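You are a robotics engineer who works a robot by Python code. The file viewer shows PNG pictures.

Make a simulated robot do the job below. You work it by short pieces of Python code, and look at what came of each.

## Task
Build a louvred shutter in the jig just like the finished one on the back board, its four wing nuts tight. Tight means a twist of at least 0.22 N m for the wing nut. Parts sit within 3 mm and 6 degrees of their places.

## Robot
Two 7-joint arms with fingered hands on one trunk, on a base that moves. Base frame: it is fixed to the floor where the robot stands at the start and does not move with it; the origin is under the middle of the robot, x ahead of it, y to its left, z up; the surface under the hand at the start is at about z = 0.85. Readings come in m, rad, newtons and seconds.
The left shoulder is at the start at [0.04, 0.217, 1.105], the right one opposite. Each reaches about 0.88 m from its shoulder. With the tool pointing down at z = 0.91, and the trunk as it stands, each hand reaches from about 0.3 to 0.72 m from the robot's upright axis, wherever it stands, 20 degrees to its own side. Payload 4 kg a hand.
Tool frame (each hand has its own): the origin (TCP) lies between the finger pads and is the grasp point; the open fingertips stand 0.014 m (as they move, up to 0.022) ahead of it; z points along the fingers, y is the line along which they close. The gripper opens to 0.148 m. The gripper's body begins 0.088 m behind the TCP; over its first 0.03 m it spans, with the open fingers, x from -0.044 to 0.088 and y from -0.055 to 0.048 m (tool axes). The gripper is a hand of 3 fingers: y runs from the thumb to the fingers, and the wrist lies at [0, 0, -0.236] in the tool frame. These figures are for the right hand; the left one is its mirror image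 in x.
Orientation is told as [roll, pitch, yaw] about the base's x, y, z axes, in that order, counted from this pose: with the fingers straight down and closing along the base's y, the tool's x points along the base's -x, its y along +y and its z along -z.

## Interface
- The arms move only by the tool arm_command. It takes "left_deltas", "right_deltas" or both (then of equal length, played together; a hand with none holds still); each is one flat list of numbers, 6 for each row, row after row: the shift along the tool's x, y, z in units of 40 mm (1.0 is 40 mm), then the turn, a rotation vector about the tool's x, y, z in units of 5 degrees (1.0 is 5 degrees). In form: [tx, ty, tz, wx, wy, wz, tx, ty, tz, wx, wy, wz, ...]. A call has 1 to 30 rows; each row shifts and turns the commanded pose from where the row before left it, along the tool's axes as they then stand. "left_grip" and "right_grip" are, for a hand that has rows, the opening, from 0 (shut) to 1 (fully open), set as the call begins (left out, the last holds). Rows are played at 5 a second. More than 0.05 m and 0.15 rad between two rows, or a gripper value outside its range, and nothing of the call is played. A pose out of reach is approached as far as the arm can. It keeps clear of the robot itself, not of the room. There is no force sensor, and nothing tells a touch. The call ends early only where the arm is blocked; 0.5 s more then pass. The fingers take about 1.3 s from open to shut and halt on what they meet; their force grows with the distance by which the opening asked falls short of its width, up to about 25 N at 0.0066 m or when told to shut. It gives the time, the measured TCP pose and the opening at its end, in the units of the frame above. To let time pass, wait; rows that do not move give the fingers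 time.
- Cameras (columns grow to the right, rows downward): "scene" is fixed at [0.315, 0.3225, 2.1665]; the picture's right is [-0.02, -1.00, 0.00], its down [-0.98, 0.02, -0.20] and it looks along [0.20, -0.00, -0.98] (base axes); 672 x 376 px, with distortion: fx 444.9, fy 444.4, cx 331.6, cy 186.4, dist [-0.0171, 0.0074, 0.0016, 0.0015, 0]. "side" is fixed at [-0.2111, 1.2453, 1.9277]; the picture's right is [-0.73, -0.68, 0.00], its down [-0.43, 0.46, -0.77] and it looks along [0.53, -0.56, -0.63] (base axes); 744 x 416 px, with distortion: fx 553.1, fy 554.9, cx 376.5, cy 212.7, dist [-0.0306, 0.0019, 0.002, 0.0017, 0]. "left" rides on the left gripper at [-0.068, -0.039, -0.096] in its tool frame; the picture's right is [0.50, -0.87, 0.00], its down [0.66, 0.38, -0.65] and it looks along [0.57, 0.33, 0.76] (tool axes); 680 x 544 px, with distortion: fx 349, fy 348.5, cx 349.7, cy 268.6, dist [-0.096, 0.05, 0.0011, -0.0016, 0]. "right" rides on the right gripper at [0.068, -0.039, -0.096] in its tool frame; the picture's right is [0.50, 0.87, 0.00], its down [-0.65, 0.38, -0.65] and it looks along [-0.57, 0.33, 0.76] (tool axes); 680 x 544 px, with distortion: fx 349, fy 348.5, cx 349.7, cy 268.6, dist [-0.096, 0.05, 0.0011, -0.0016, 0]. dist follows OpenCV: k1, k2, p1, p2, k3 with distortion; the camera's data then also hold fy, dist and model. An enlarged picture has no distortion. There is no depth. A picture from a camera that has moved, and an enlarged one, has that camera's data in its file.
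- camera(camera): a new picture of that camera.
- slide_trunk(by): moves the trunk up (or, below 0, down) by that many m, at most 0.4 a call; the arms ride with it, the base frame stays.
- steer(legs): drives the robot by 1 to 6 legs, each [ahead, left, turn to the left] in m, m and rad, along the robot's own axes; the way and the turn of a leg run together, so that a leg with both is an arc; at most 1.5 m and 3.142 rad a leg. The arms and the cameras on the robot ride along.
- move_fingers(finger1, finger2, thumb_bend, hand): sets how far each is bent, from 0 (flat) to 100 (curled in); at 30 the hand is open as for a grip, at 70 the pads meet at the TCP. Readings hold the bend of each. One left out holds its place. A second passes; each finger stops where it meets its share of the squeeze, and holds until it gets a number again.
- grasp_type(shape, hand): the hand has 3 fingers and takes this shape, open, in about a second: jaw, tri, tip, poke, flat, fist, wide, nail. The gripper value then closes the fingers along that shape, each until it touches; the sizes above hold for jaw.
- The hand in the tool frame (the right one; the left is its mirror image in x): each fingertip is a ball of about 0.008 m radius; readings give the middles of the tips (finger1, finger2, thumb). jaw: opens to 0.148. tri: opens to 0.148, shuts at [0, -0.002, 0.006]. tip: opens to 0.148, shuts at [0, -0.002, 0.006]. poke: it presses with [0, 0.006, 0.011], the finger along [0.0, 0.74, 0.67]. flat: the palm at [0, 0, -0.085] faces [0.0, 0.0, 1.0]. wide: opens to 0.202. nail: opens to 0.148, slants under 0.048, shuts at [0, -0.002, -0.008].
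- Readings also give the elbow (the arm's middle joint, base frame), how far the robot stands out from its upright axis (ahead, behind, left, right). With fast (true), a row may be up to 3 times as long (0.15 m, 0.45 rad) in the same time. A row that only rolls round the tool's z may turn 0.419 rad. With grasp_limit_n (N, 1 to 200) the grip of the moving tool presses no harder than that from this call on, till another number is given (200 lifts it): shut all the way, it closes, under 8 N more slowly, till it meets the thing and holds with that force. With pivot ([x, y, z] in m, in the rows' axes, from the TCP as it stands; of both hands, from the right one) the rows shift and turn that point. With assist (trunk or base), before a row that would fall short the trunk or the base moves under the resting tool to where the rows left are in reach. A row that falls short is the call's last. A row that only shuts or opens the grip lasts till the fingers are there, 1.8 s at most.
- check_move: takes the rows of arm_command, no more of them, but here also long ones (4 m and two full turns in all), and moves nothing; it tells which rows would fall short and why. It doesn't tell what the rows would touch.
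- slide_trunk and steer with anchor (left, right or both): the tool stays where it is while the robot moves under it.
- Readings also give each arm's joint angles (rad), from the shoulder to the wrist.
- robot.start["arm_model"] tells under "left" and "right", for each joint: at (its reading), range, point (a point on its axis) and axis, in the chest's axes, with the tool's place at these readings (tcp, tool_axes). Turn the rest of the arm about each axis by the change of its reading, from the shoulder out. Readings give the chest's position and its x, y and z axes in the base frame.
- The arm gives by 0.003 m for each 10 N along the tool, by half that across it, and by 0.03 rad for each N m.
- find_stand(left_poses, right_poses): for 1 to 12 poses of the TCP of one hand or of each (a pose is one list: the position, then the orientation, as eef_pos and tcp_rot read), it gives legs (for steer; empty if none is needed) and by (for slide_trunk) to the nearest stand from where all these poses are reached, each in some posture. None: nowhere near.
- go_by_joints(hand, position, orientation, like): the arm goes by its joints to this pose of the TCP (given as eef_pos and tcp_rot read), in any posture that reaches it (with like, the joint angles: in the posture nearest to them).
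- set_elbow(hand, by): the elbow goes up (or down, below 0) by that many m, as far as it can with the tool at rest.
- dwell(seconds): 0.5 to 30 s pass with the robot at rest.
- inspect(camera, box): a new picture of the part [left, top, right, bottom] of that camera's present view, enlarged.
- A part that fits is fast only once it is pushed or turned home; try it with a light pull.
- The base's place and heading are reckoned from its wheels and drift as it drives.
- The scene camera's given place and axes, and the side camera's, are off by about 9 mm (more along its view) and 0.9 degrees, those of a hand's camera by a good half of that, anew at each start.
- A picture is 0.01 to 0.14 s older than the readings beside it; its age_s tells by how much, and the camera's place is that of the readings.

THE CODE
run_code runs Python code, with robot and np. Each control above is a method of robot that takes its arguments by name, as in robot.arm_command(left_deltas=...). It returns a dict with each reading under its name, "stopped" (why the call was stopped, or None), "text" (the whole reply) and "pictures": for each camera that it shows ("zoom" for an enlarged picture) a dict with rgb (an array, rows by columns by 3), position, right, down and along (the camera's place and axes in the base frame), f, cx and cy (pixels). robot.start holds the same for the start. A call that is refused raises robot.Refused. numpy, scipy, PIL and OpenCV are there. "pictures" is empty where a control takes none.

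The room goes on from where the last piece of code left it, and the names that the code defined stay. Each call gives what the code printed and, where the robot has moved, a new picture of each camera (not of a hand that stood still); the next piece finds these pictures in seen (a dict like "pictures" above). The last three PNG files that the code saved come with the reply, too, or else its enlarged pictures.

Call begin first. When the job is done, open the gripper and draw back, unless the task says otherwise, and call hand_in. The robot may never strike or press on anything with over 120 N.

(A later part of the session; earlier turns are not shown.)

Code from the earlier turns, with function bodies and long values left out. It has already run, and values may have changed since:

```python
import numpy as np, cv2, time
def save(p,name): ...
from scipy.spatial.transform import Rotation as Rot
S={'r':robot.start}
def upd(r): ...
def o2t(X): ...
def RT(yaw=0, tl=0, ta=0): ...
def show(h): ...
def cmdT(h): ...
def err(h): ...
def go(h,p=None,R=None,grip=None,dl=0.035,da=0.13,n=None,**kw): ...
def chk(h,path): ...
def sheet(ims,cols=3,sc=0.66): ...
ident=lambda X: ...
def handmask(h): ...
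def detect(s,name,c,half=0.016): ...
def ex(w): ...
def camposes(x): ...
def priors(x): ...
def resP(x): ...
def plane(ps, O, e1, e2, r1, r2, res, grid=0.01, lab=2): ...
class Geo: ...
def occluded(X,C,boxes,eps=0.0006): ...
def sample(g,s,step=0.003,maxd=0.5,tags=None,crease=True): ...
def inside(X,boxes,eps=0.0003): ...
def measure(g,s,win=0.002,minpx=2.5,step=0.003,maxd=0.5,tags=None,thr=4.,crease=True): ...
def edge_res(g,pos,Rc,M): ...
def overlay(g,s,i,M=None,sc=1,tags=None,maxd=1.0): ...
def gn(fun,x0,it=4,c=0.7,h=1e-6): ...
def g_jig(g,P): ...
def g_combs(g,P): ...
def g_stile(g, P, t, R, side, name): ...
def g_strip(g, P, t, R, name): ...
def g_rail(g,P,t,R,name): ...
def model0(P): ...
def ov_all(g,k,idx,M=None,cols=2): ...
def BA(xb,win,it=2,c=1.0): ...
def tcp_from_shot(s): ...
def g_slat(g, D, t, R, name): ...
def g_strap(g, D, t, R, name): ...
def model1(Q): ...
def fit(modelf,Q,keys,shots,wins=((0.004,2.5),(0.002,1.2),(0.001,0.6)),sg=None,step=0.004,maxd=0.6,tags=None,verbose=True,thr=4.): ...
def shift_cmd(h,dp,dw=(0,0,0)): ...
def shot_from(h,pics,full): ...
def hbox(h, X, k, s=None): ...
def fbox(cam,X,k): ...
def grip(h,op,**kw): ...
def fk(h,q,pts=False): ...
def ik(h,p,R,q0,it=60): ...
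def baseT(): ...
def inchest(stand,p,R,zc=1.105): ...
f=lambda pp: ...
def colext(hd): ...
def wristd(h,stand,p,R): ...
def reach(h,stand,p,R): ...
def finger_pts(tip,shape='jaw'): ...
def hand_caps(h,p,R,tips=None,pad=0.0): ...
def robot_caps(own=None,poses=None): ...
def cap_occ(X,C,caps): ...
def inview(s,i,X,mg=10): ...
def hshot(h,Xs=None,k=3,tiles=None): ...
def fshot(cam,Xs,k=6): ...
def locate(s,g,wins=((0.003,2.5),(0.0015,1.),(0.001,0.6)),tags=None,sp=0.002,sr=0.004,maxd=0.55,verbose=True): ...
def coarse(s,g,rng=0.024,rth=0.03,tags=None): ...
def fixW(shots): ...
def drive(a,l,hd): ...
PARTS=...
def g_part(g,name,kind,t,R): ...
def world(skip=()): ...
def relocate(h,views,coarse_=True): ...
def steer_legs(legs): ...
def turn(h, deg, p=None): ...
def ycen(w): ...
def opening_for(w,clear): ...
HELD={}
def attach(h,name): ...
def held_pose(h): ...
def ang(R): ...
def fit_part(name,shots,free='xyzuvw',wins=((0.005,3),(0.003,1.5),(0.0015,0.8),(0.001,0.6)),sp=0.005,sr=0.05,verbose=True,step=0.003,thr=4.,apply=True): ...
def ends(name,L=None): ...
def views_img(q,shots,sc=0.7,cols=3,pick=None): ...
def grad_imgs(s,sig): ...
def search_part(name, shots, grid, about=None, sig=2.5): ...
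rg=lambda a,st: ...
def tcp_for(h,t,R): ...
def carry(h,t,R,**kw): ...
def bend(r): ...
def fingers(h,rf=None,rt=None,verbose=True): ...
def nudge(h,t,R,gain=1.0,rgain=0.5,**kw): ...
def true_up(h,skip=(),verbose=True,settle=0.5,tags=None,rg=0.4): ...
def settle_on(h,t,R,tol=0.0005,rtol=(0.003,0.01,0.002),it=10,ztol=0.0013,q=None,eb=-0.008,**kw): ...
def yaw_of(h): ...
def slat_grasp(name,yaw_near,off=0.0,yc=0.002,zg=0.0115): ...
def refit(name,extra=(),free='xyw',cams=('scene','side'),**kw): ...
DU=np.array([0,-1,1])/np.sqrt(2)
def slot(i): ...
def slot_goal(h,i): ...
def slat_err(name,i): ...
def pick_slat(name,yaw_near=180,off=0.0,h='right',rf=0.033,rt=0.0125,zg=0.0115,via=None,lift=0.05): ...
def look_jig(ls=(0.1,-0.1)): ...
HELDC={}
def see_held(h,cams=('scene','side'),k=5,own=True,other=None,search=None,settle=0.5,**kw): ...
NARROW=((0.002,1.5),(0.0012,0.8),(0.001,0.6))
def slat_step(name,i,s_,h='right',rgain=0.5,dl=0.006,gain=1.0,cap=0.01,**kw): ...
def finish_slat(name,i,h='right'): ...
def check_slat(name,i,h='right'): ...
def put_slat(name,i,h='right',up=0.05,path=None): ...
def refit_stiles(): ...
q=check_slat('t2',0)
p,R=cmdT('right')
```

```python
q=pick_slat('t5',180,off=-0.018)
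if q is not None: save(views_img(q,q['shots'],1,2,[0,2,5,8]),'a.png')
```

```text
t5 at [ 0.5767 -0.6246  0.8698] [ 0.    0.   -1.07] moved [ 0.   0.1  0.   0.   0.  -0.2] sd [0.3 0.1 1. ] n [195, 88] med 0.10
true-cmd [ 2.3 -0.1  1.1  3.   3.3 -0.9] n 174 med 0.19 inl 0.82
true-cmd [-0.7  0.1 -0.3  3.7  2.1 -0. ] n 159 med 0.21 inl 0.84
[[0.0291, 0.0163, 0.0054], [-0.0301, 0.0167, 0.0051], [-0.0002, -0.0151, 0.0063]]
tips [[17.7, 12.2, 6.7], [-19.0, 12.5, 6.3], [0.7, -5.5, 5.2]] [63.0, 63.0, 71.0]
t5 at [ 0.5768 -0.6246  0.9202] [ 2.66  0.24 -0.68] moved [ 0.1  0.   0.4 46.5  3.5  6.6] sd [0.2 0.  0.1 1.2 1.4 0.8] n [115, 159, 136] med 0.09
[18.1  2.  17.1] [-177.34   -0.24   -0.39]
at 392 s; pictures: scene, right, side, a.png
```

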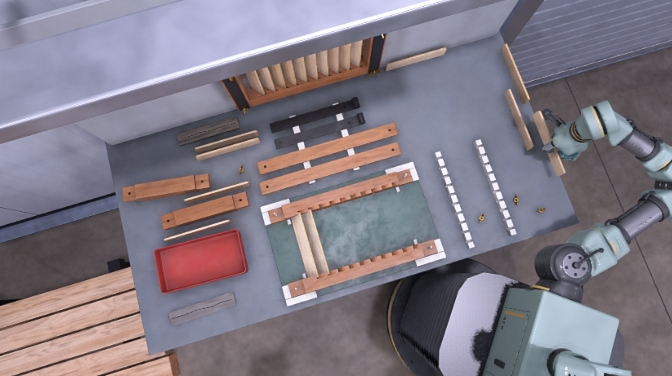

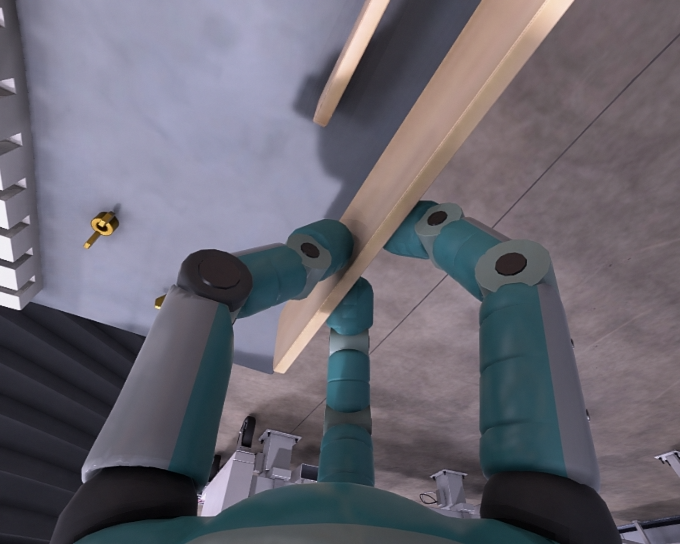

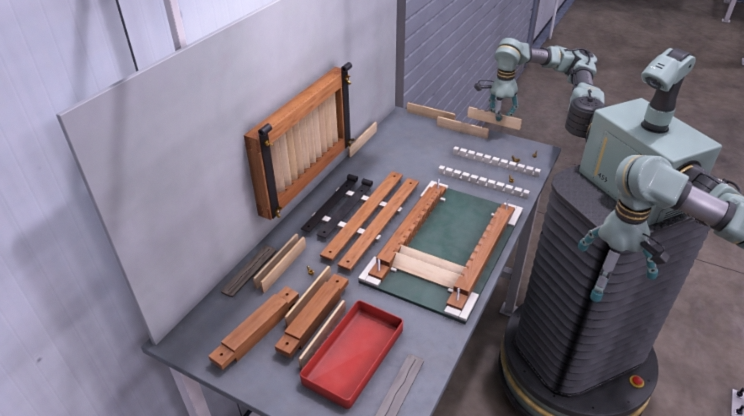

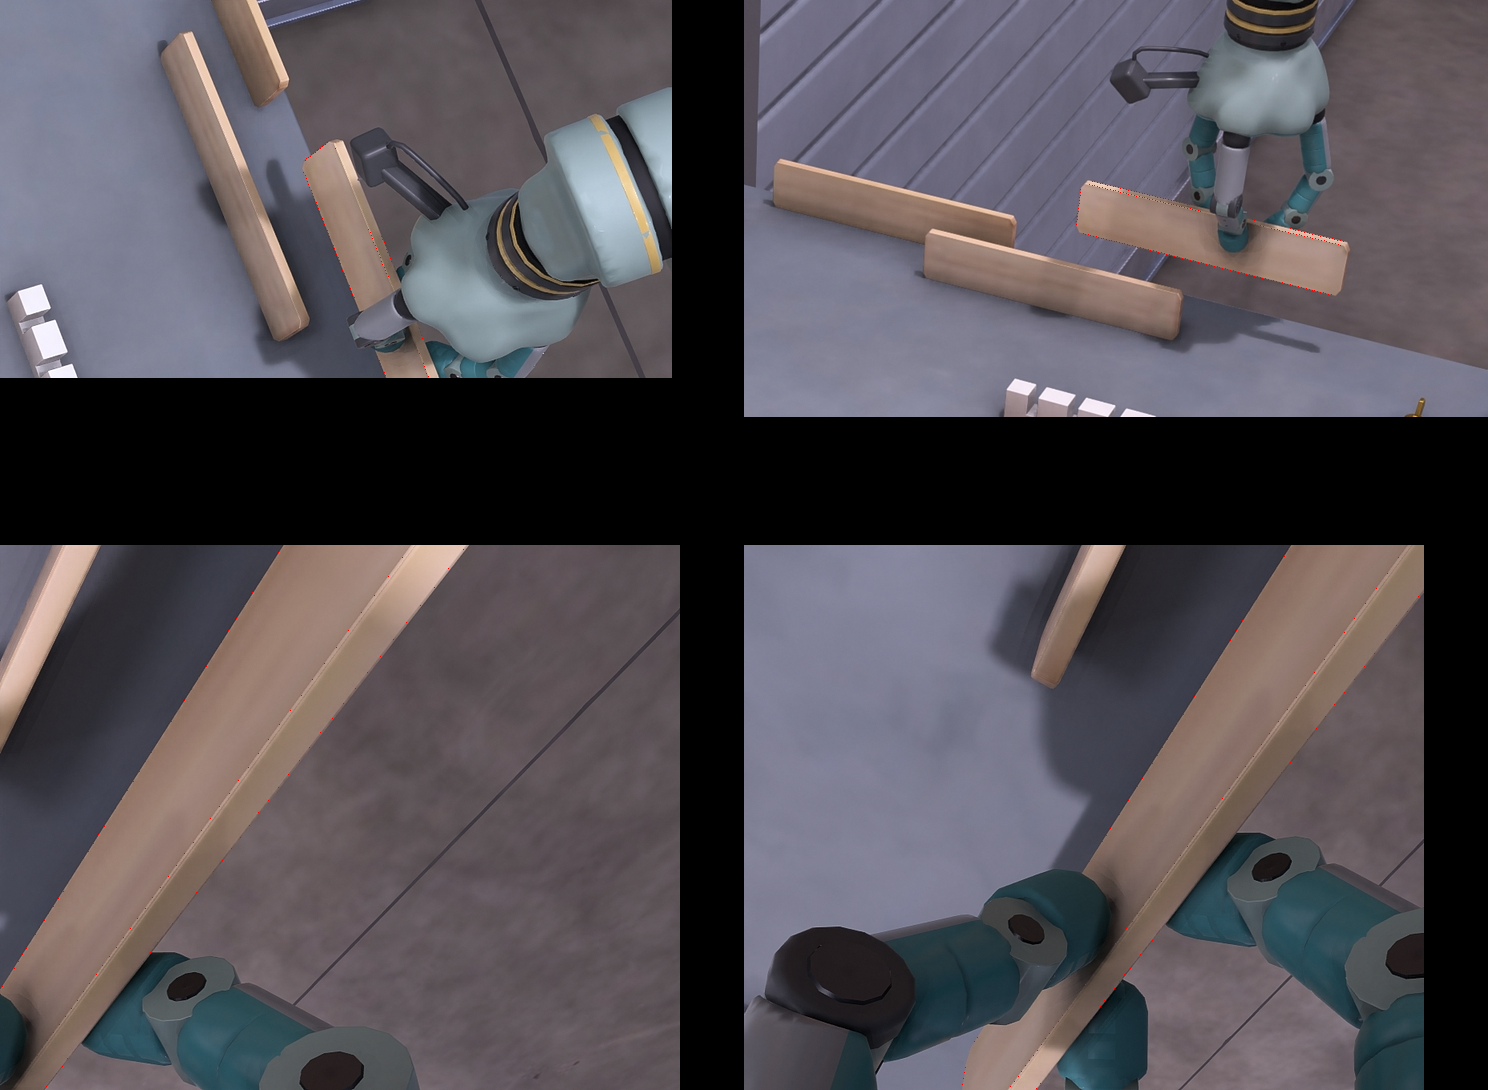

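```python
p,R=cmdT('right')
q,ok=put_slat('t5',2,path=[(p+[0,0,0.05],R),([0.62,-0.3,1.0],RT(180))]); print(ok); look_jig()
```

```text
t5 at [0.5015 0.0358 0.9283] [43.69 -0.18 -0.34] moved [  0.4  -0.2   0.2 -19.7   3.   -0.4] sd [0.1 0.  0.1 1.2 0.9 0.4] n [152, 115, 137] med 0.16
{'a': np.float64(1.1), 'n': [1.2, 0.8], 's': [64.4, 65.7], 'tilt': np.float64(1.3)} [1.066, 0.648, -0.827, 2.11, -2.695, 1.796, -0.042]
  s 0.051 a -0.8 n [0.7, 1.0] s [50.1, 49.8] tilt -0.0 med 0.10 [155, 55, 138]
  s 0.051 a -0.1 n [-0.4, -0.3] s [50.4, 50.1] tilt -0.1 med 0.21 [151, 52, 136]
  s 0.036 a -0.2 n [0.3, 0.7] s [36.4, 36.2] tilt -0.0 med 0.13 [152, 55, 137]
  s 0.02 a -0.0 n [-0.3, -0.0] s [20.3, 20.0] tilt -0.0 med 0.18 [146, 107, 132]
  s 0.006 a 0.9 n [-0.2, -0.3] s [6.7, 5.9] tilt 0.7 med 0.12 [139, 0, 127]
  s -0.0003 a 0.6 n [-0.5, -0.7] s [0.4, 0.4] tilt 0.4 med 0.32 [135, 0, 124]
final a 0.0 n [-0.4, -0.6] s [0.4, 0.4] tilt 0.1 med 0.18 [163, 60, 164]
True
at 414 s; pictures: scene, right, side, a.png
```

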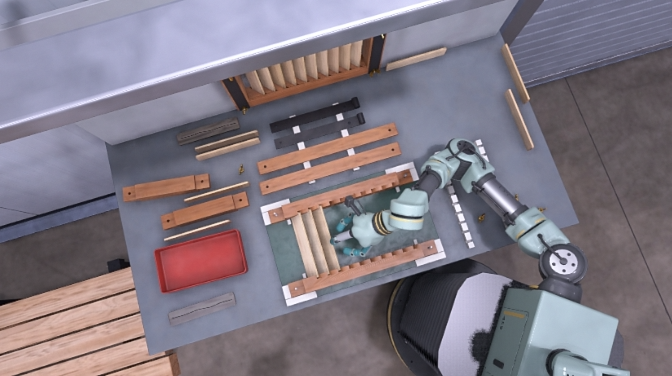

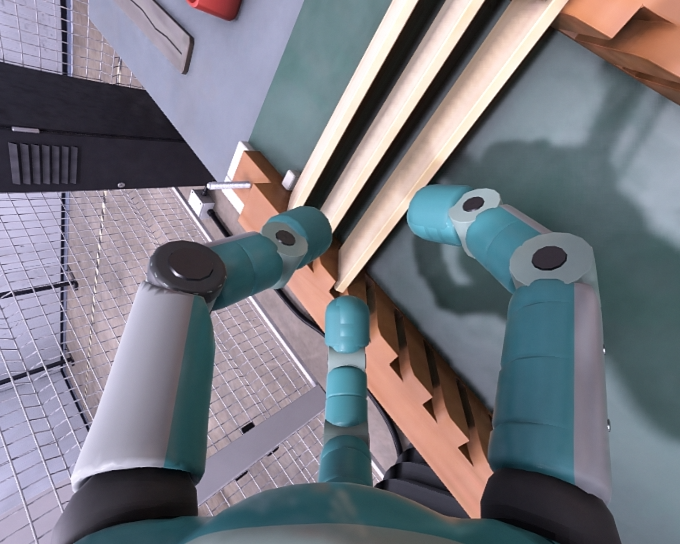

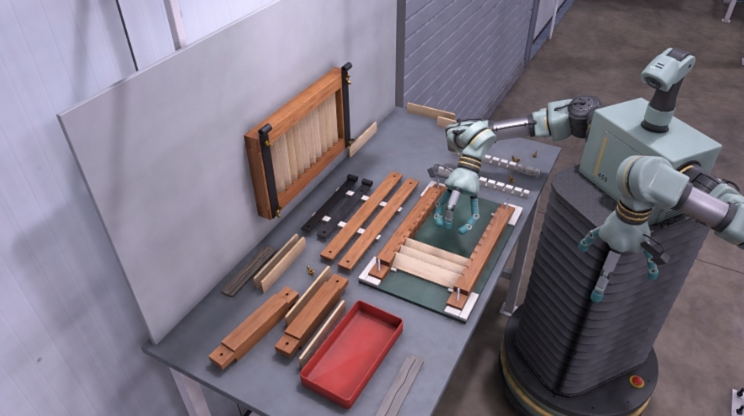

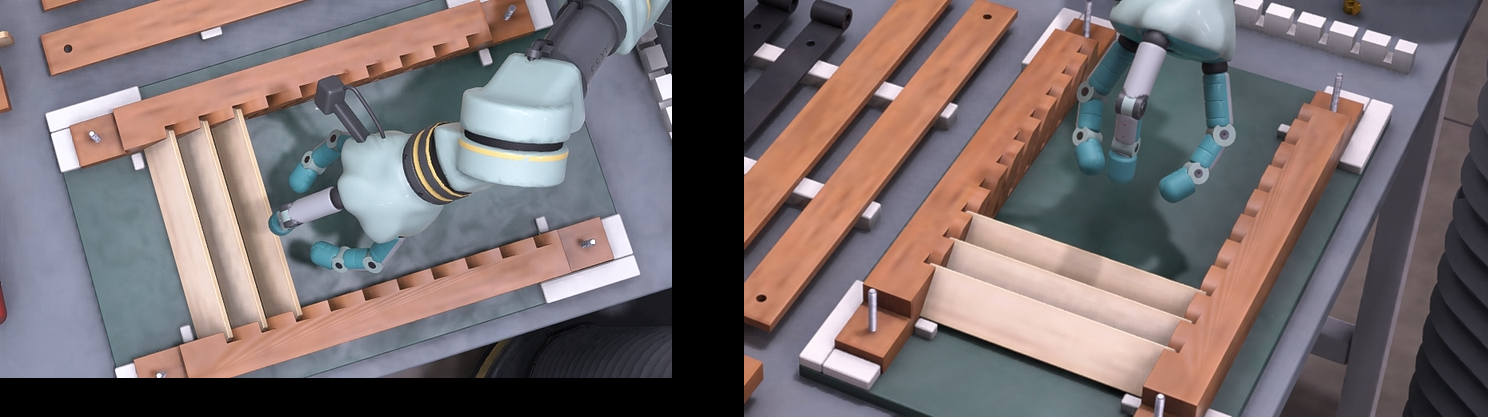

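```python
def elb(h): return np.round(o2t(S['r'][h+'_elbow']),3)
def elbow_to(h,z):
    e=elb(h)
    if abs(e[2]-z)>0.03: upd(robot.set_elbow(hand=h,by=float(z-e[2])))
    print('elbow',e,'->',elb(h),S['r'][h+'_joint angles'])
elbow_to('right',1.15)
grip('right',0.06)
q=pick_slat('t4',180,via=[([0.6,-0.3,1.0],RT(180))]); print(elb('right'))
if q is not None and q['_med']<0.3:
    p,R=cmdT('right'); go('right',p+[0,0,0.05]); go('right',[0.62,-0.3,1.0],RT(180)); elbow_to('right',1.22)
    q,ok=put_slat('t4',3,path=[]); print(ok,elb('right'))
look_jig()
```

```text
elbow [ 0.593 -0.332  0.999] -> [ 0.615 -0.369  1.149] [1.728, 0.778, -1.644, 2.061, -2.271, 1.117, 0.492]
t4 at [ 0.6809 -0.5936  0.8698] [0.  0.  0.2] moved [-0.1  0.1  0.   0.   0.   0.2] sd [0.2 0.1 1.2] n [171, 57] med 0.11
true-cmd [-2.6  0.1  1.5 -3.5  0.4  3.1] n 532 med 0.15 inl 0.89
true-cmd [-0.2 -0.4 -0.7 -2.6  0.3  2.8] n 489 med 0.23 inl 0.84
[[0.0297, 0.0168, 0.0062], [-0.0303, 0.017, 0.0061], [-0.0006, -0.0138, 0.0053]]
tips [[18.5, 12.1, 6.2], [-18.7, 10.8, 7.0], [0.0, -5.9, 5.2]] [63.0, 63.0, 70.0]
t4 at [ 0.6806 -0.5936  0.919 ] [-1.2   0.98 -0.59] moved [ -0.3   0.   -0.8 -20.9  17.1 -13.5] sd [0.2 0.  0.1 1.2 1.6 0.8] n [115, 177, 132] med 0.10
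[-0.3  2.  18.3] [178.8   -0.98   0.78]
[ 0.459 -0.75   1.109]
elbow [ 0.606 -0.554  1.124] -> [ 0.583 -0.578  1.215] [2.571, 1.246, -2.377, 1.998, -1.897, 1.962, -0.661]
!! off by [ 4.1  2.9 -4. ] [0.2 0.  0.1]
[]
t4 at [0.5026 0.0036 0.927 ] [44.11 -0.47  0.13] moved [  0.6  -0.3   0.8 -14.5  -0.3  -1.6] sd [0.1 0.  0.1 1.2 1.1 0.5] n [159, 52, 131] med 0.13
{'a': np.float64(2.2), 'n': [-0.6, 0.7], 's': [63.8, 64.7], 'tilt': np.float64(0.9)} [1.784, 0.934, -1.862, 2.204, -2.41, 0.925, 0.644]
  s 0.051 a 1.3 n [1.4, 1.9] s [50.9, 50.9] tilt 0.3 med 0.13 [155, 56, 131]
  s 0.051 a 0.1 n [0.6, -1.1] s [50.6, 50.6] tilt 0.2 med 0.16 [153, 53, 131]
!! off by [ 5.3  1.9 -2.1] [-0.1  0.  -0.1]
[]
  s 0.051 a 0.8 n [0.1, 0.4] s [50.7, 50.8] tilt 0.1 med 0.14 [154, 54, 131]
  s 0.036 a -0.8 n [-0.2, 0.0] s [36.2, 36.3] tilt 0.1 med 0.16 [151, 53, 130]
  s 0.02 a 0.1 n [-0.1, -0.2] s [20.3, 20.4] tilt 0.1 med 0.16 [146, 48, 130]
  s 0.006 a -0.2 n [0.6, 0.5] s [6.5, 6.7] tilt 0.3 med 0.17 [146, 48, 130]
  s -0.0003 a -0.4 n [0.5, 0.5] s [-0.2, -0.0] tilt -0.8 med 0.17 [79, 43, 130]
!! off by [ 3.7  0.2 -4.1] [-0.2 -0.  -0.1]
[]
final a 0.0 n [0.3, 0.2] s [-0.1, -0.1] tilt -0.7 med 0.11 [113, 60, 144]
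True [ 0.621 -0.413  1.165]
at 458 s; pictures: scene, right, side, a.png
```

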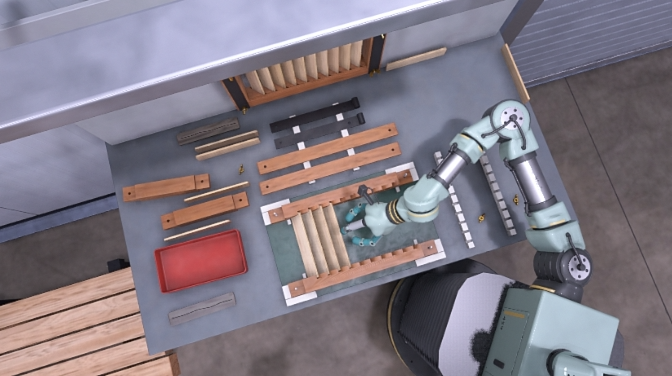

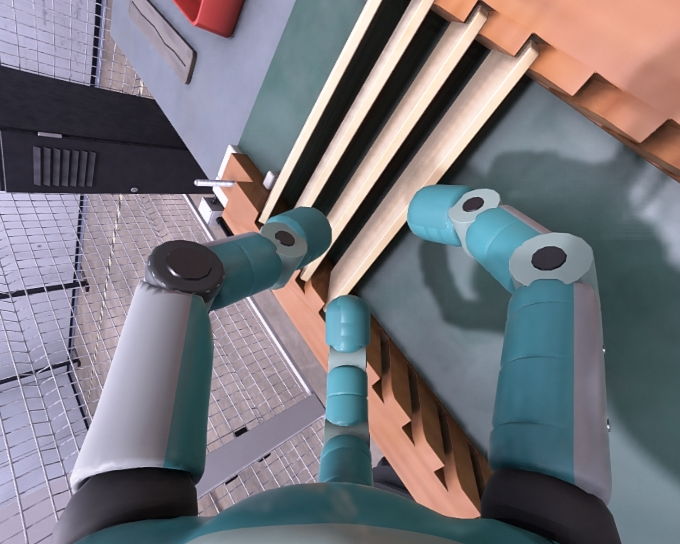

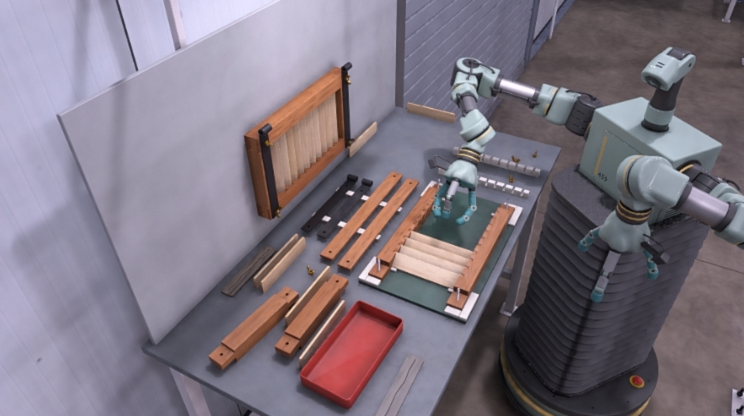

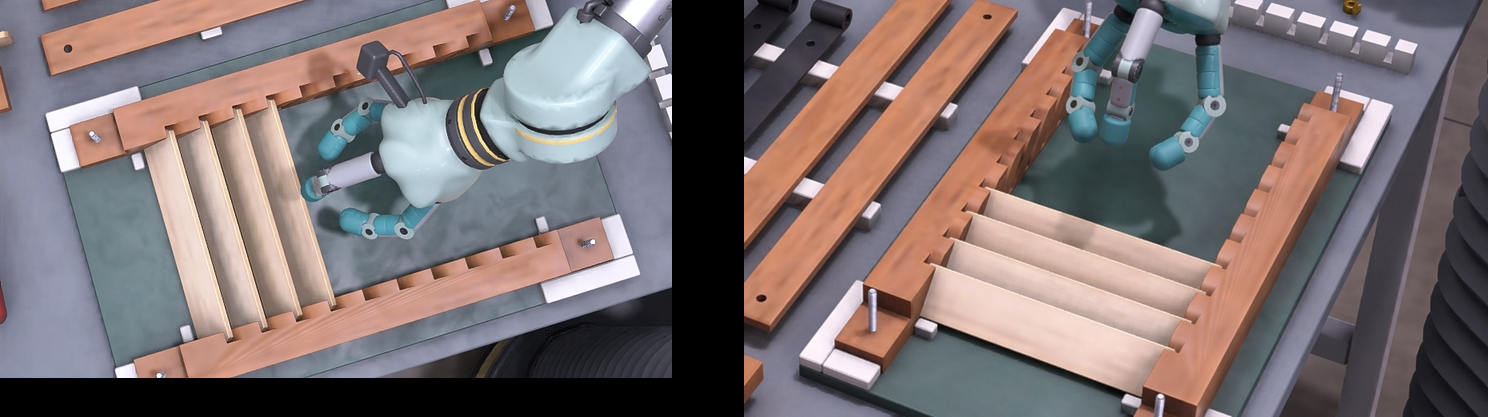

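```python
p,R=cmdT('right'); go('right',[0.6,-0.3,1.0],RT(180)); grip('right',0.06); true_up('right')
q=pick_slat('t3',180); print(elb('right'))
if q is not None and q['_med']<0.3:
    p,R=cmdT('right'); go('right',p+[-0.02,0,0.05]); go('right',[0.62,-0.3,1.0],RT(180)); elbow_to('right',1.2)
    q,ok=put_slat('t3',4,path=[]); print(ok,elb('right'))
look_jig()
```

```text
true-cmd [ 0.5  0.3 -1.6 -1.1  2.7 -3.9] n 486 med 0.10 inl 0.85
t3 at [ 0.8268 -0.6386  0.8698] [0.   0.   0.11] moved [-0.3  0.1  0.   0.   0.   1.2] sd [0.3 0.1 1.3] n [179, 81] med 0.17
true-cmd [ 1.6 -0.2  2.3 -0.  -2.3  4.1] n 124 med 0.26 inl 0.74
true-cmd [-0.2 -0.4 -0.4  2.7  5.8 -2.3] n 139 med 0.20 inl 0.83
[[0.0294, 0.017, 0.0063], [-0.0286, 0.0171, 0.0047], [-0.0003, -0.0138, 0.0064]]
tips [[17.3, 12.0, 5.8], [-17.5, 11.6, 5.8], [-0.1, -5.7, 4.7]] [63.0, 63.0, 71.0]
t3 at [ 0.8266 -0.6402  0.9209] [-0.31  0.68 -0.54] moved [ -0.2  -1.6   1.1  -5.4  11.9 -11.3] sd [0.1 0.1 0.1 1.2 1.7 0.9] n [136, 172, 139] med 0.21
[-0.2  3.6 16.4] [179.69  -0.68   0.65]
[ 0.546 -0.667  1.144]
elbow [ 0.611 -0.544  1.102] -> [ 0.592 -0.576  1.19 ] [2.351, 1.29, -2.086, 1.998, -2.018, 2.114, -0.709]
!! off by [-1.7  4.2 -3.2] [-0.3  0.  -0.1]
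[]
t3 at [ 0.5023 -0.0241  0.9286] [43.78 -0.4  -0.11] moved [  0.5  -0.4   1.1 -21.6  -0.8  -4.4] sd [0.1 0.  0.1 1.2 1.2 0.5] n [164, 55, 137] med 0.12
{'a': np.float64(1.9), 'n': [3.8, 4.4], 's': [61.8, 63.0], 'tilt': np.float64(1.2)} [1.698, 1.007, -1.735, 2.269, -2.395, 1.03, 0.545]
  s 0.051 a 0.6 n [-1.3, -1.0] s [51.1, 51.9] tilt 0.1 med 0.15 [153, 54, 137]
  s 0.051 a 0.3 n [0.0, 0.5] s [50.7, 51.6] tilt 0.1 med 0.15 [154, 54, 135]
  s 0.036 a 0.7 n [-0.0, 0.0] s [36.8, 37.7] tilt 0.1 med 0.14 [152, 55, 135]
  s 0.02 a -0.8 n [0.0, 0.1] s [18.9, 19.8] tilt 0.0 med 0.28 [148, 50, 137]
  s 0.006 a 0.6 n [0.2, 0.4] s [5.2, 6.5] tilt 0.4 med 0.24 [143, 47, 132]
  s -0.0003 a 0.1 n [0.8, 0.8] s [-0.2, -0.1] tilt -0.8 med 0.25 [81, 45, 137]
final a 0.0 n [0.5, 0.4] s [-0.2, -0.1] tilt -0.9 med 0.15 [115, 60, 146]
True [ 0.627 -0.442  1.147]
at 503 s; pictures: scene, right, side, a.png
```

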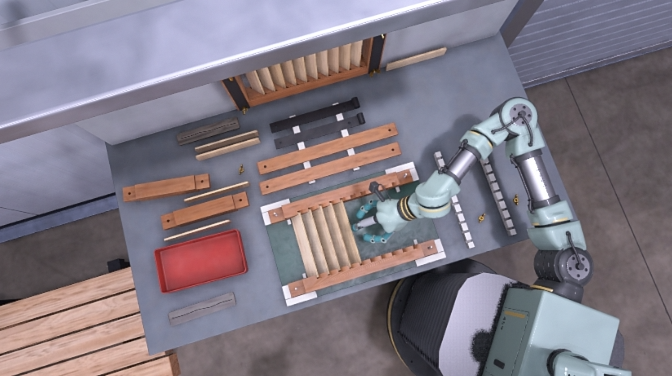

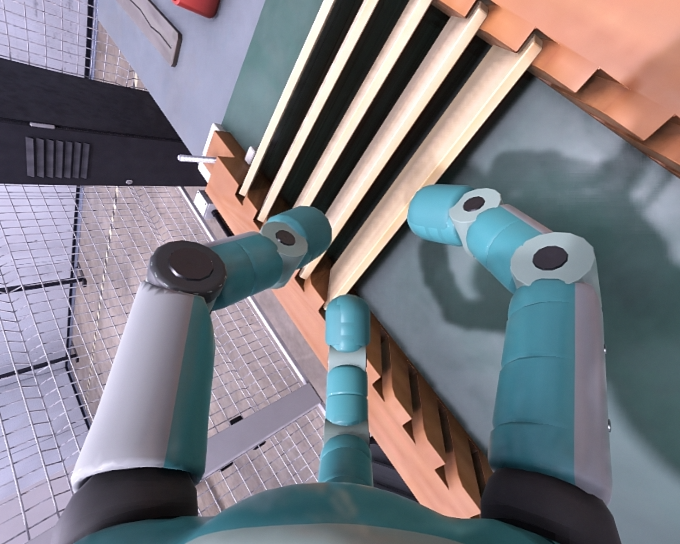

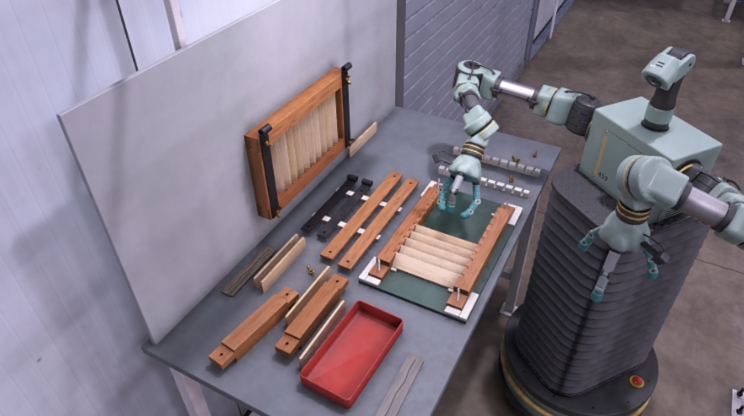

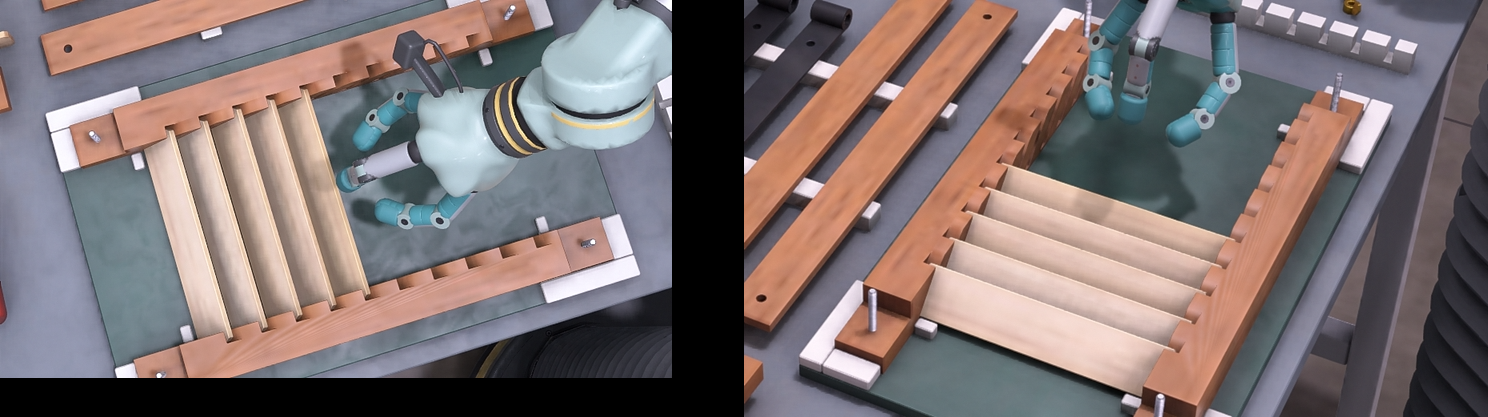

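```python
go('right',[0.6,-0.3,1.0],RT(180)); grip('right',0.06); fingers('right',0.033,0.0145); true_up('right'); refit('t0')
Rt0=RT(270,-40); k,t0,R0t=PARTS['t0']; print(Rt0.round(3))
def tcp_by_ball(a,z,l,R,yf=0.0167): return np.array([a,l,z])-R[:,1]*yf-R[:,2]*0.006
p1=tcp_by_ball(0.9695,0.8975,t0[1],Rt0); pre=p1-Rt0[:,2]*0.07+[0,0,0.02]
print(p1,chk('right',[([0.7,-0.36,1.0],RT(270)),(pre,Rt0),(p1,Rt0)]))
go('right',[0.7,-0.36,1.0],RT(270)); go('right',pre,Rt0); s=true_up('right'); print(elb('right')); show('right')
def mbb(q):
    g=Geo(); g.boxes+=world().boxes; g.line([q['bb'],-0.25,0.85],[q['bb'],-0.6,0.85],[0,0,1]); g.line([q['bb'],0.25,0.85],[q['bb'],0.6,0.85],[0,0,1]); return g.done()
sh=[fshot('scene',[[0.98,-0.55,0.85],[0.98,0.45,0.85]],5),s]; qq=fit(mbb,dict(bb=0.979),['bb'],sh); print(qq['bb'],[0 if M is None else len(M['e']) for M in qq['_Ms']])
g=world(); save(sheet([overlay(g,s,i) for i in(0,1,4)]+[fshot('side',[p1],5).pics[0]['rgb']],2,1),'a.png')
```

```text
tips [[30.2, 17.0, 5.9], [-29.1, 16.8, 6.3], [-0.6, -15.3, 5.6]] [56.0, 56.0, 66.0]
true-cmd [ 0.3  2.  -1.4 -0.1 -0.9 -1.8] n 488 med 0.10 inl 0.86
t0 at [ 0.9649 -0.3569  0.8698] [ 0.    0.   90.02] moved [-0.2  0.1  0.   0.   0.   1. ] sd [0.  0.2 0.8] n [213, 212] med 0.32
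[[ 0.     0.766  0.643]
 [ 1.    -0.     0.   ]
 [ 0.     0.643 -0.766]]
[ 0.95285033 -0.35687655  0.89136171] every row is in reach
right fingertips at the last pose, as now bent (base frame): [[0.97, 0.106, 0.898], [0.987, 0.05, 0.898], [0.955, 0.07, 0.877]]
true-cmd [-3.7 -1.9  2.9 -2.  -0.6  1.1] n 131 med 0.27 inl 1.00
[ 0.593 -0.587  1.152]
right [ 0.9078 -0.3576  0.9657] [ 40.22  -0.17 -90.06] q [2.187, 1.374, -2.183, 1.571, -2.529, 1.484, -2.389] op 0.0285
fit n 115 med px 0.05 inl 1.00
0.9786327122181073 [110, 5]
at 514 s; pictures: scene, right, side, a.png
```

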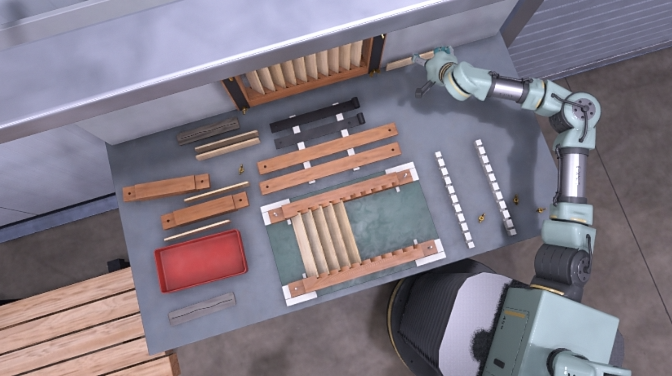

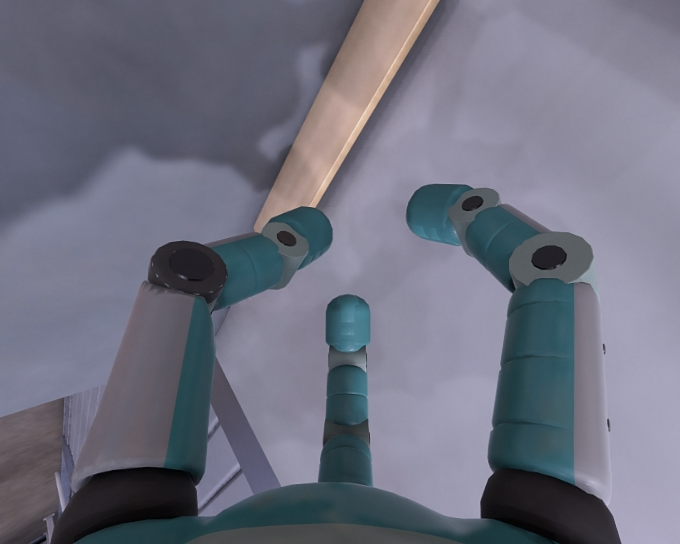

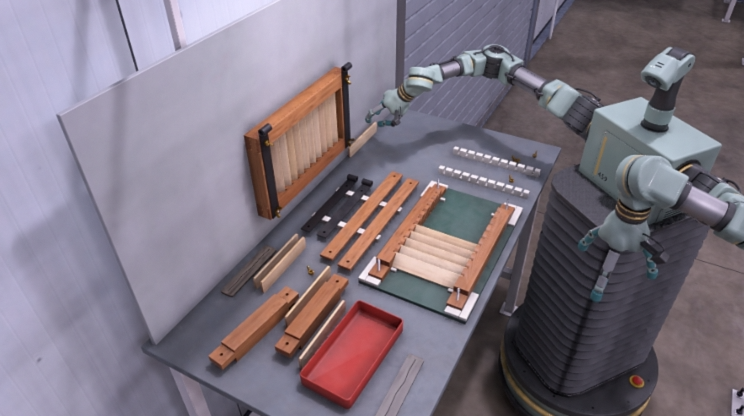

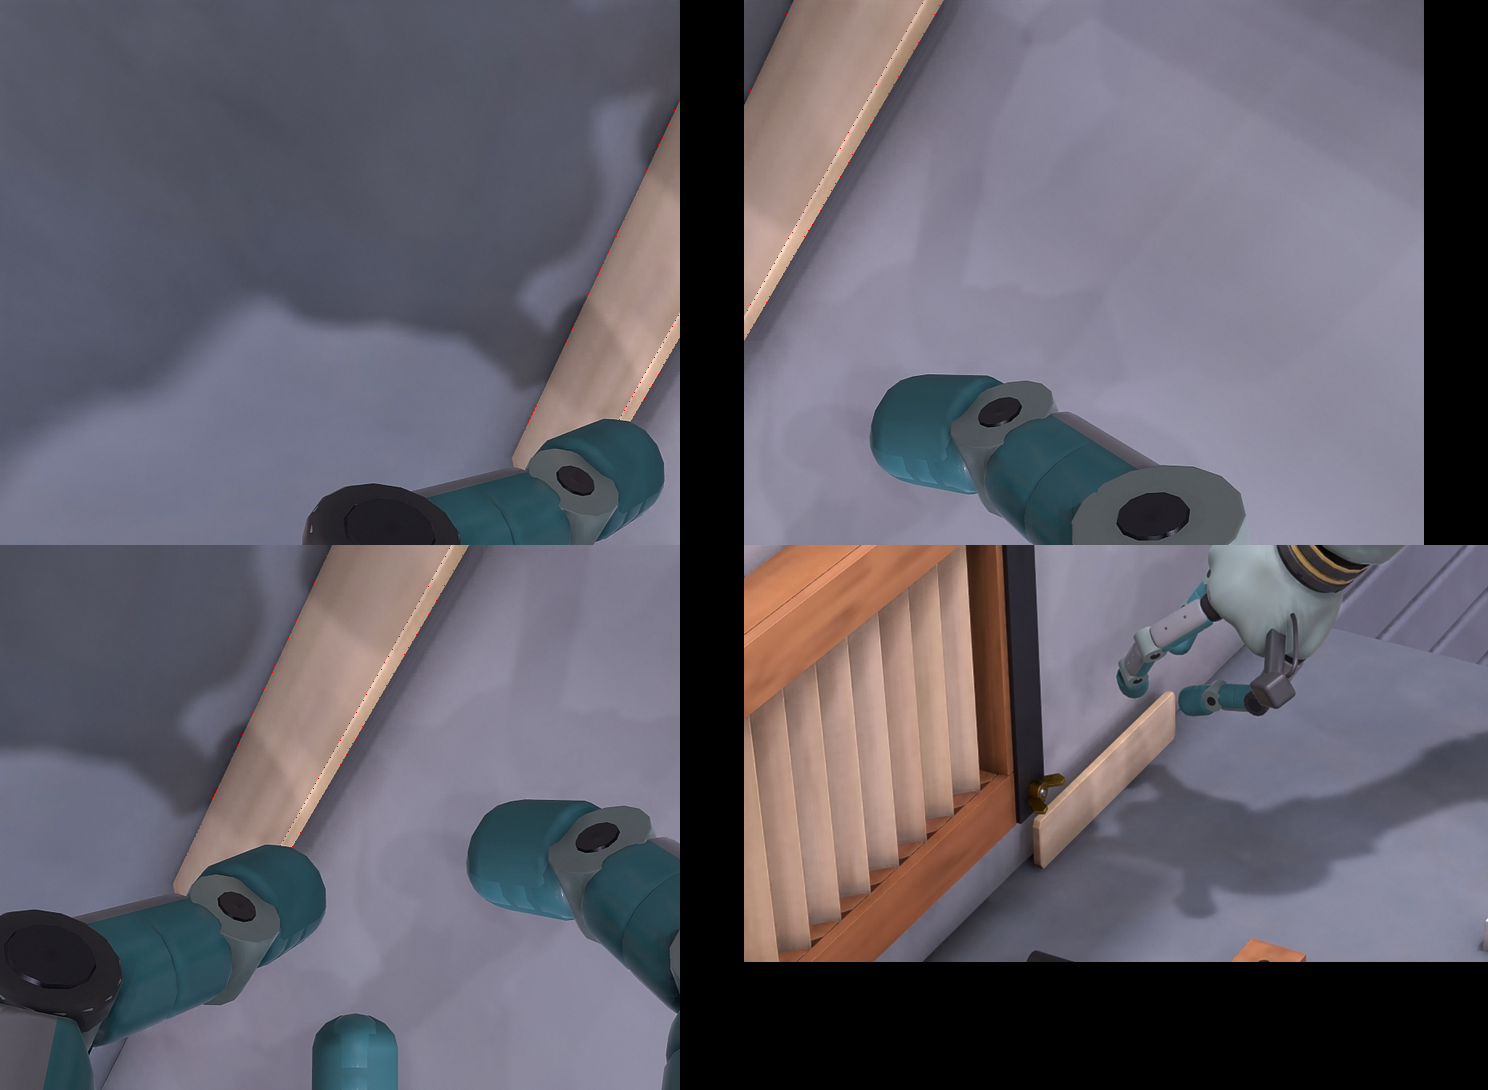

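```python
def ballgo(a,z,**kw): return go('right',tcp_by_ball(a,z,t0[1],Rt0),Rt0,**kw)
def balls(h):
    p,R=cmdT(h); return np.round(p+np.array(S['r'][h+'_fingertips'])@R.T,4).tolist()
ballgo(0.955,0.925,dl=0.015); s=true_up('right'); ballgo(0.967,0.908,dl=0.006); s=true_up('right'); ballgo(0.969,0.902,dl=0.003); s=true_up('right'); print(balls('right'))
ballgo(0.969,0.8965,dl=0.002); upd(robot.dwell(seconds=0.5)); im=[fshot('side',[p1],6).pics[0]['rgb'],robot.inspect(camera='right',box=[170,60,510,332])['pictures']['zoom']['rgb']]
ballgo(0.965,0.896,dl=0.0015); upd(robot.dwell(seconds=0.5)); im+=[fshot('side',[p1],6).pics[0]['rgb'],robot.inspect(camera='right',box=[170,60,510,332])['pictures']['zoom']['rgb']]
print(S['r']['right_fingertips'],np.round(np.r_[err('right')]*1000,1))
q=refit('t0',free='xyzuvw',cams=('side','scene'),sr=0.1,apply=False)
save(sheet(im,2,1),'a.png')
```

```text
!! off by [ 4.8  0.1 -2.2] [-0.2 -0.2 -0.1]
[]
true-cmd [ 1.3  1.  -1.7 -2.3  0.   2.3] n 145 med 0.28 inl 0.82
true-cmd [ 0.  -0.8 -0.5 -2.4  0.2  2.4] n 164 med 0.22 inl 0.79
true-cmd [-2.3  1.9  0.7 -1.6  0.1  2.5] n 164 med 0.29 inl 0.80
[[0.9675, -0.3268, 0.9033], [0.9665, -0.3843, 0.9035], [0.9419, -0.3556, 0.8824]]
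[[0.0288, 0.0192, 0.0066], [-0.0315, 0.0206, 0.0049], [-0.0006, -0.0153, 0.0056]] [ 1.8  0.5  0.8  3.  -4.9 -2.1]
t0 at [ 0.965  -0.3571  0.8696] [-5.800e-01  4.000e-02  8.999e+01] moved [  0.2  -0.3  -0.2  -0.6 -10.   -0.4] sd [0.2 0.3 0.4 4.3 3.8 2.4] n [109, 82] med 0.12
at 523 s; pictures: scene, right, side, a.png
```

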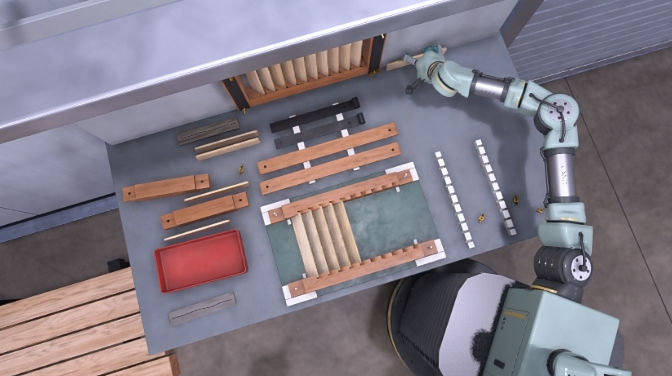

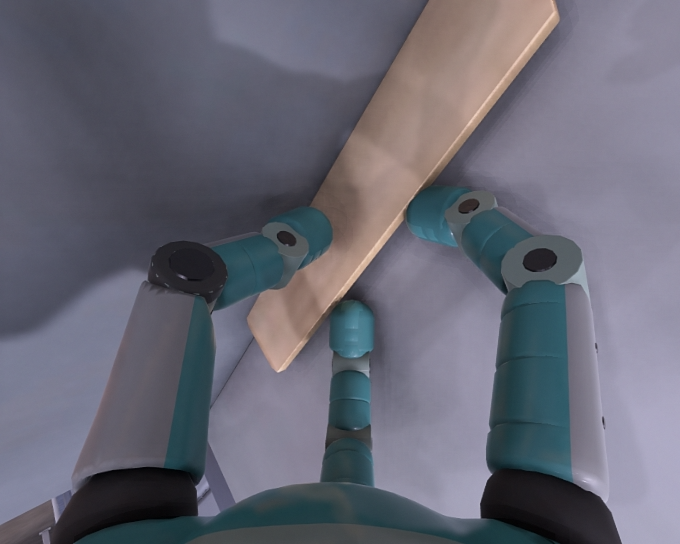

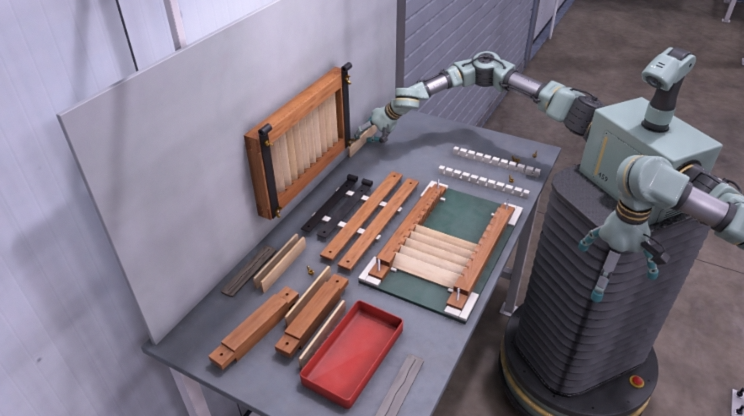

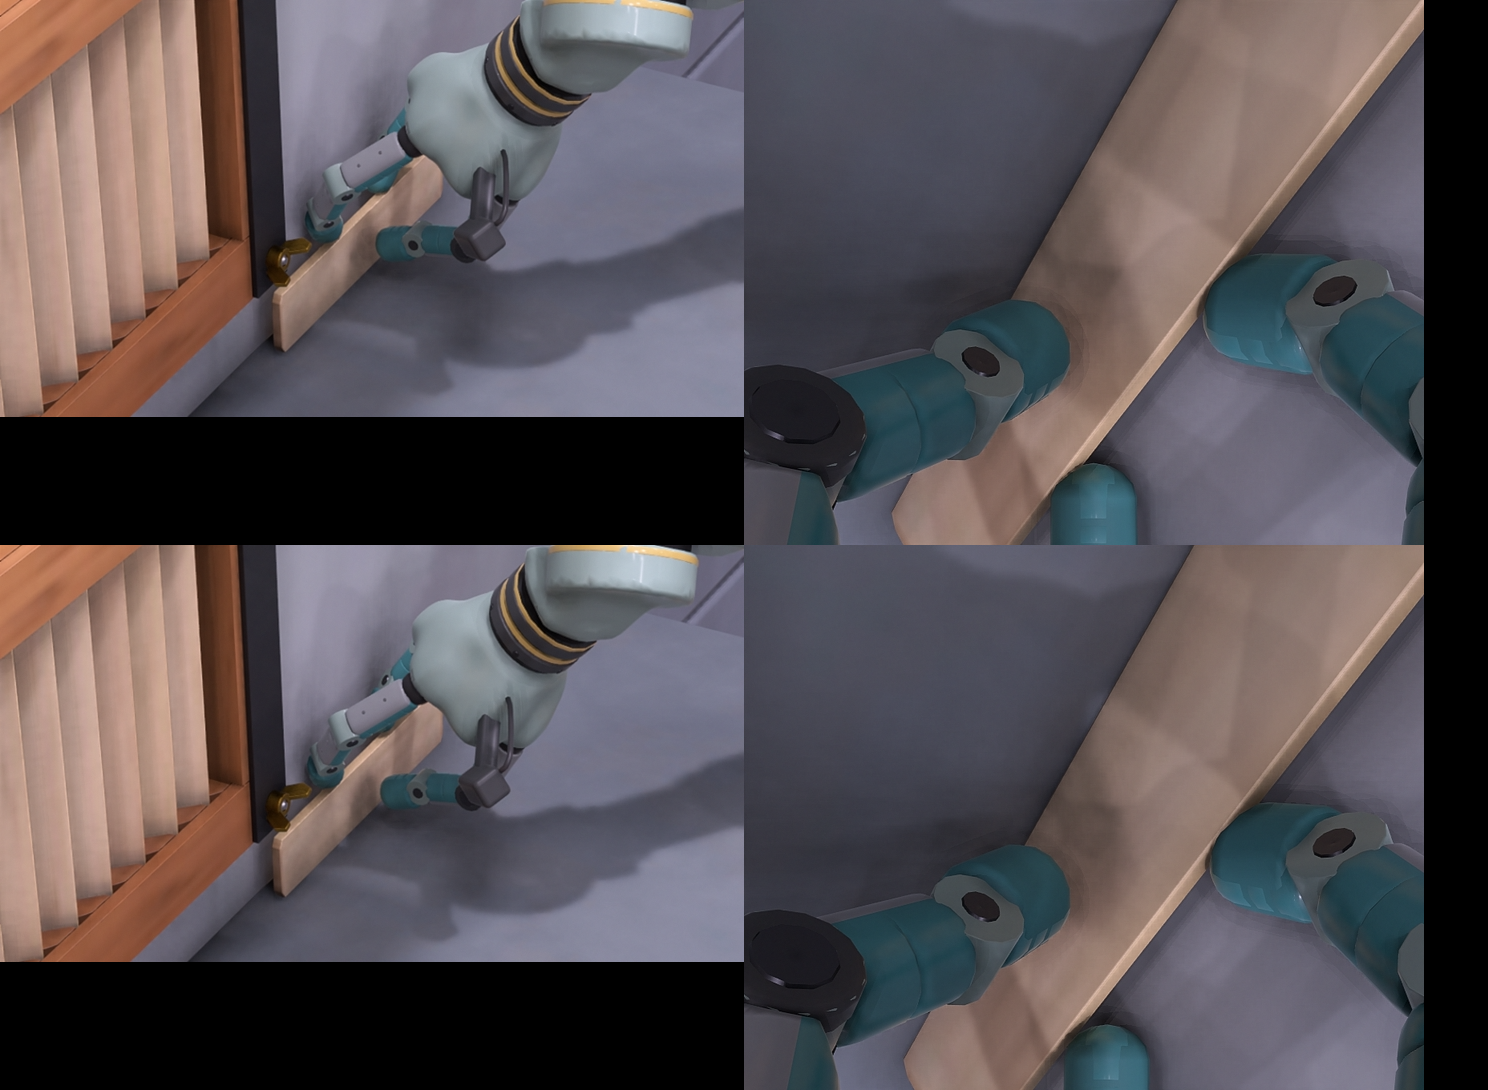

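```python
def peek():
    upd(robot.dwell(seconds=0.5)); s=hshot('right'); locate(s,world(('t0',)),wins=NARROW,sp=0.0008,sr=0.0012,verbose=False)
    sh=[fshot(c,ends('t0'),5) for c in('side','scene')]; k,t,R=PARTS['t0']
    search_part('t0',sh+[s],dict(v=np.arange(-0.6,0.11,0.02),x=rg(0.002,0.001)),about=np.array([0.962,t[1],0.85]),sig=1.5)
    q=fit_part('t0',sh+[s],sr=0.03,sp=0.002,wins=NARROW); p,R=tcp_from_shot(s); print('balls',np.round(p+np.array(S['r']['right_fingertips'])@R.T,4).tolist(),S['r']['right_fingertips'])
    save(sheet([fshot('side',[p1],6).pics[0]['rgb'],overlay(q['g'],s,4)],2,1),'a.png'); return q
ballgo(0.961,0.896,dl=0.0015); q=peek()
```

```text
!! off by [ 7.4 -2.4  1.5] [-0.1 -0.6 -0.2]
[]
locate: too few edges
search 14.9 [  1.   0.   0.   0. -40.   0.]
t0 at [ 0.964  -0.356   0.8709] [-3.46 -0.4  90.6 ] moved [ -1.1   0.9   1.    7.2 -20.4  10.1] sd [0.1 0.2 0.1 0.8 3.2 1.2] n [110, 87, 141] med 0.38
balls [[0.9686, -0.3327, 0.8971], [0.9652, -0.3856, 0.8977], [0.9421, -0.3578, 0.8763]] [[0.0246, 0.0183, 0.0069], [-0.0283, 0.0162, 0.0044], [-0.0006, -0.0153, 0.0056]]
at 524 s; pictures: scene, side, a.png
```

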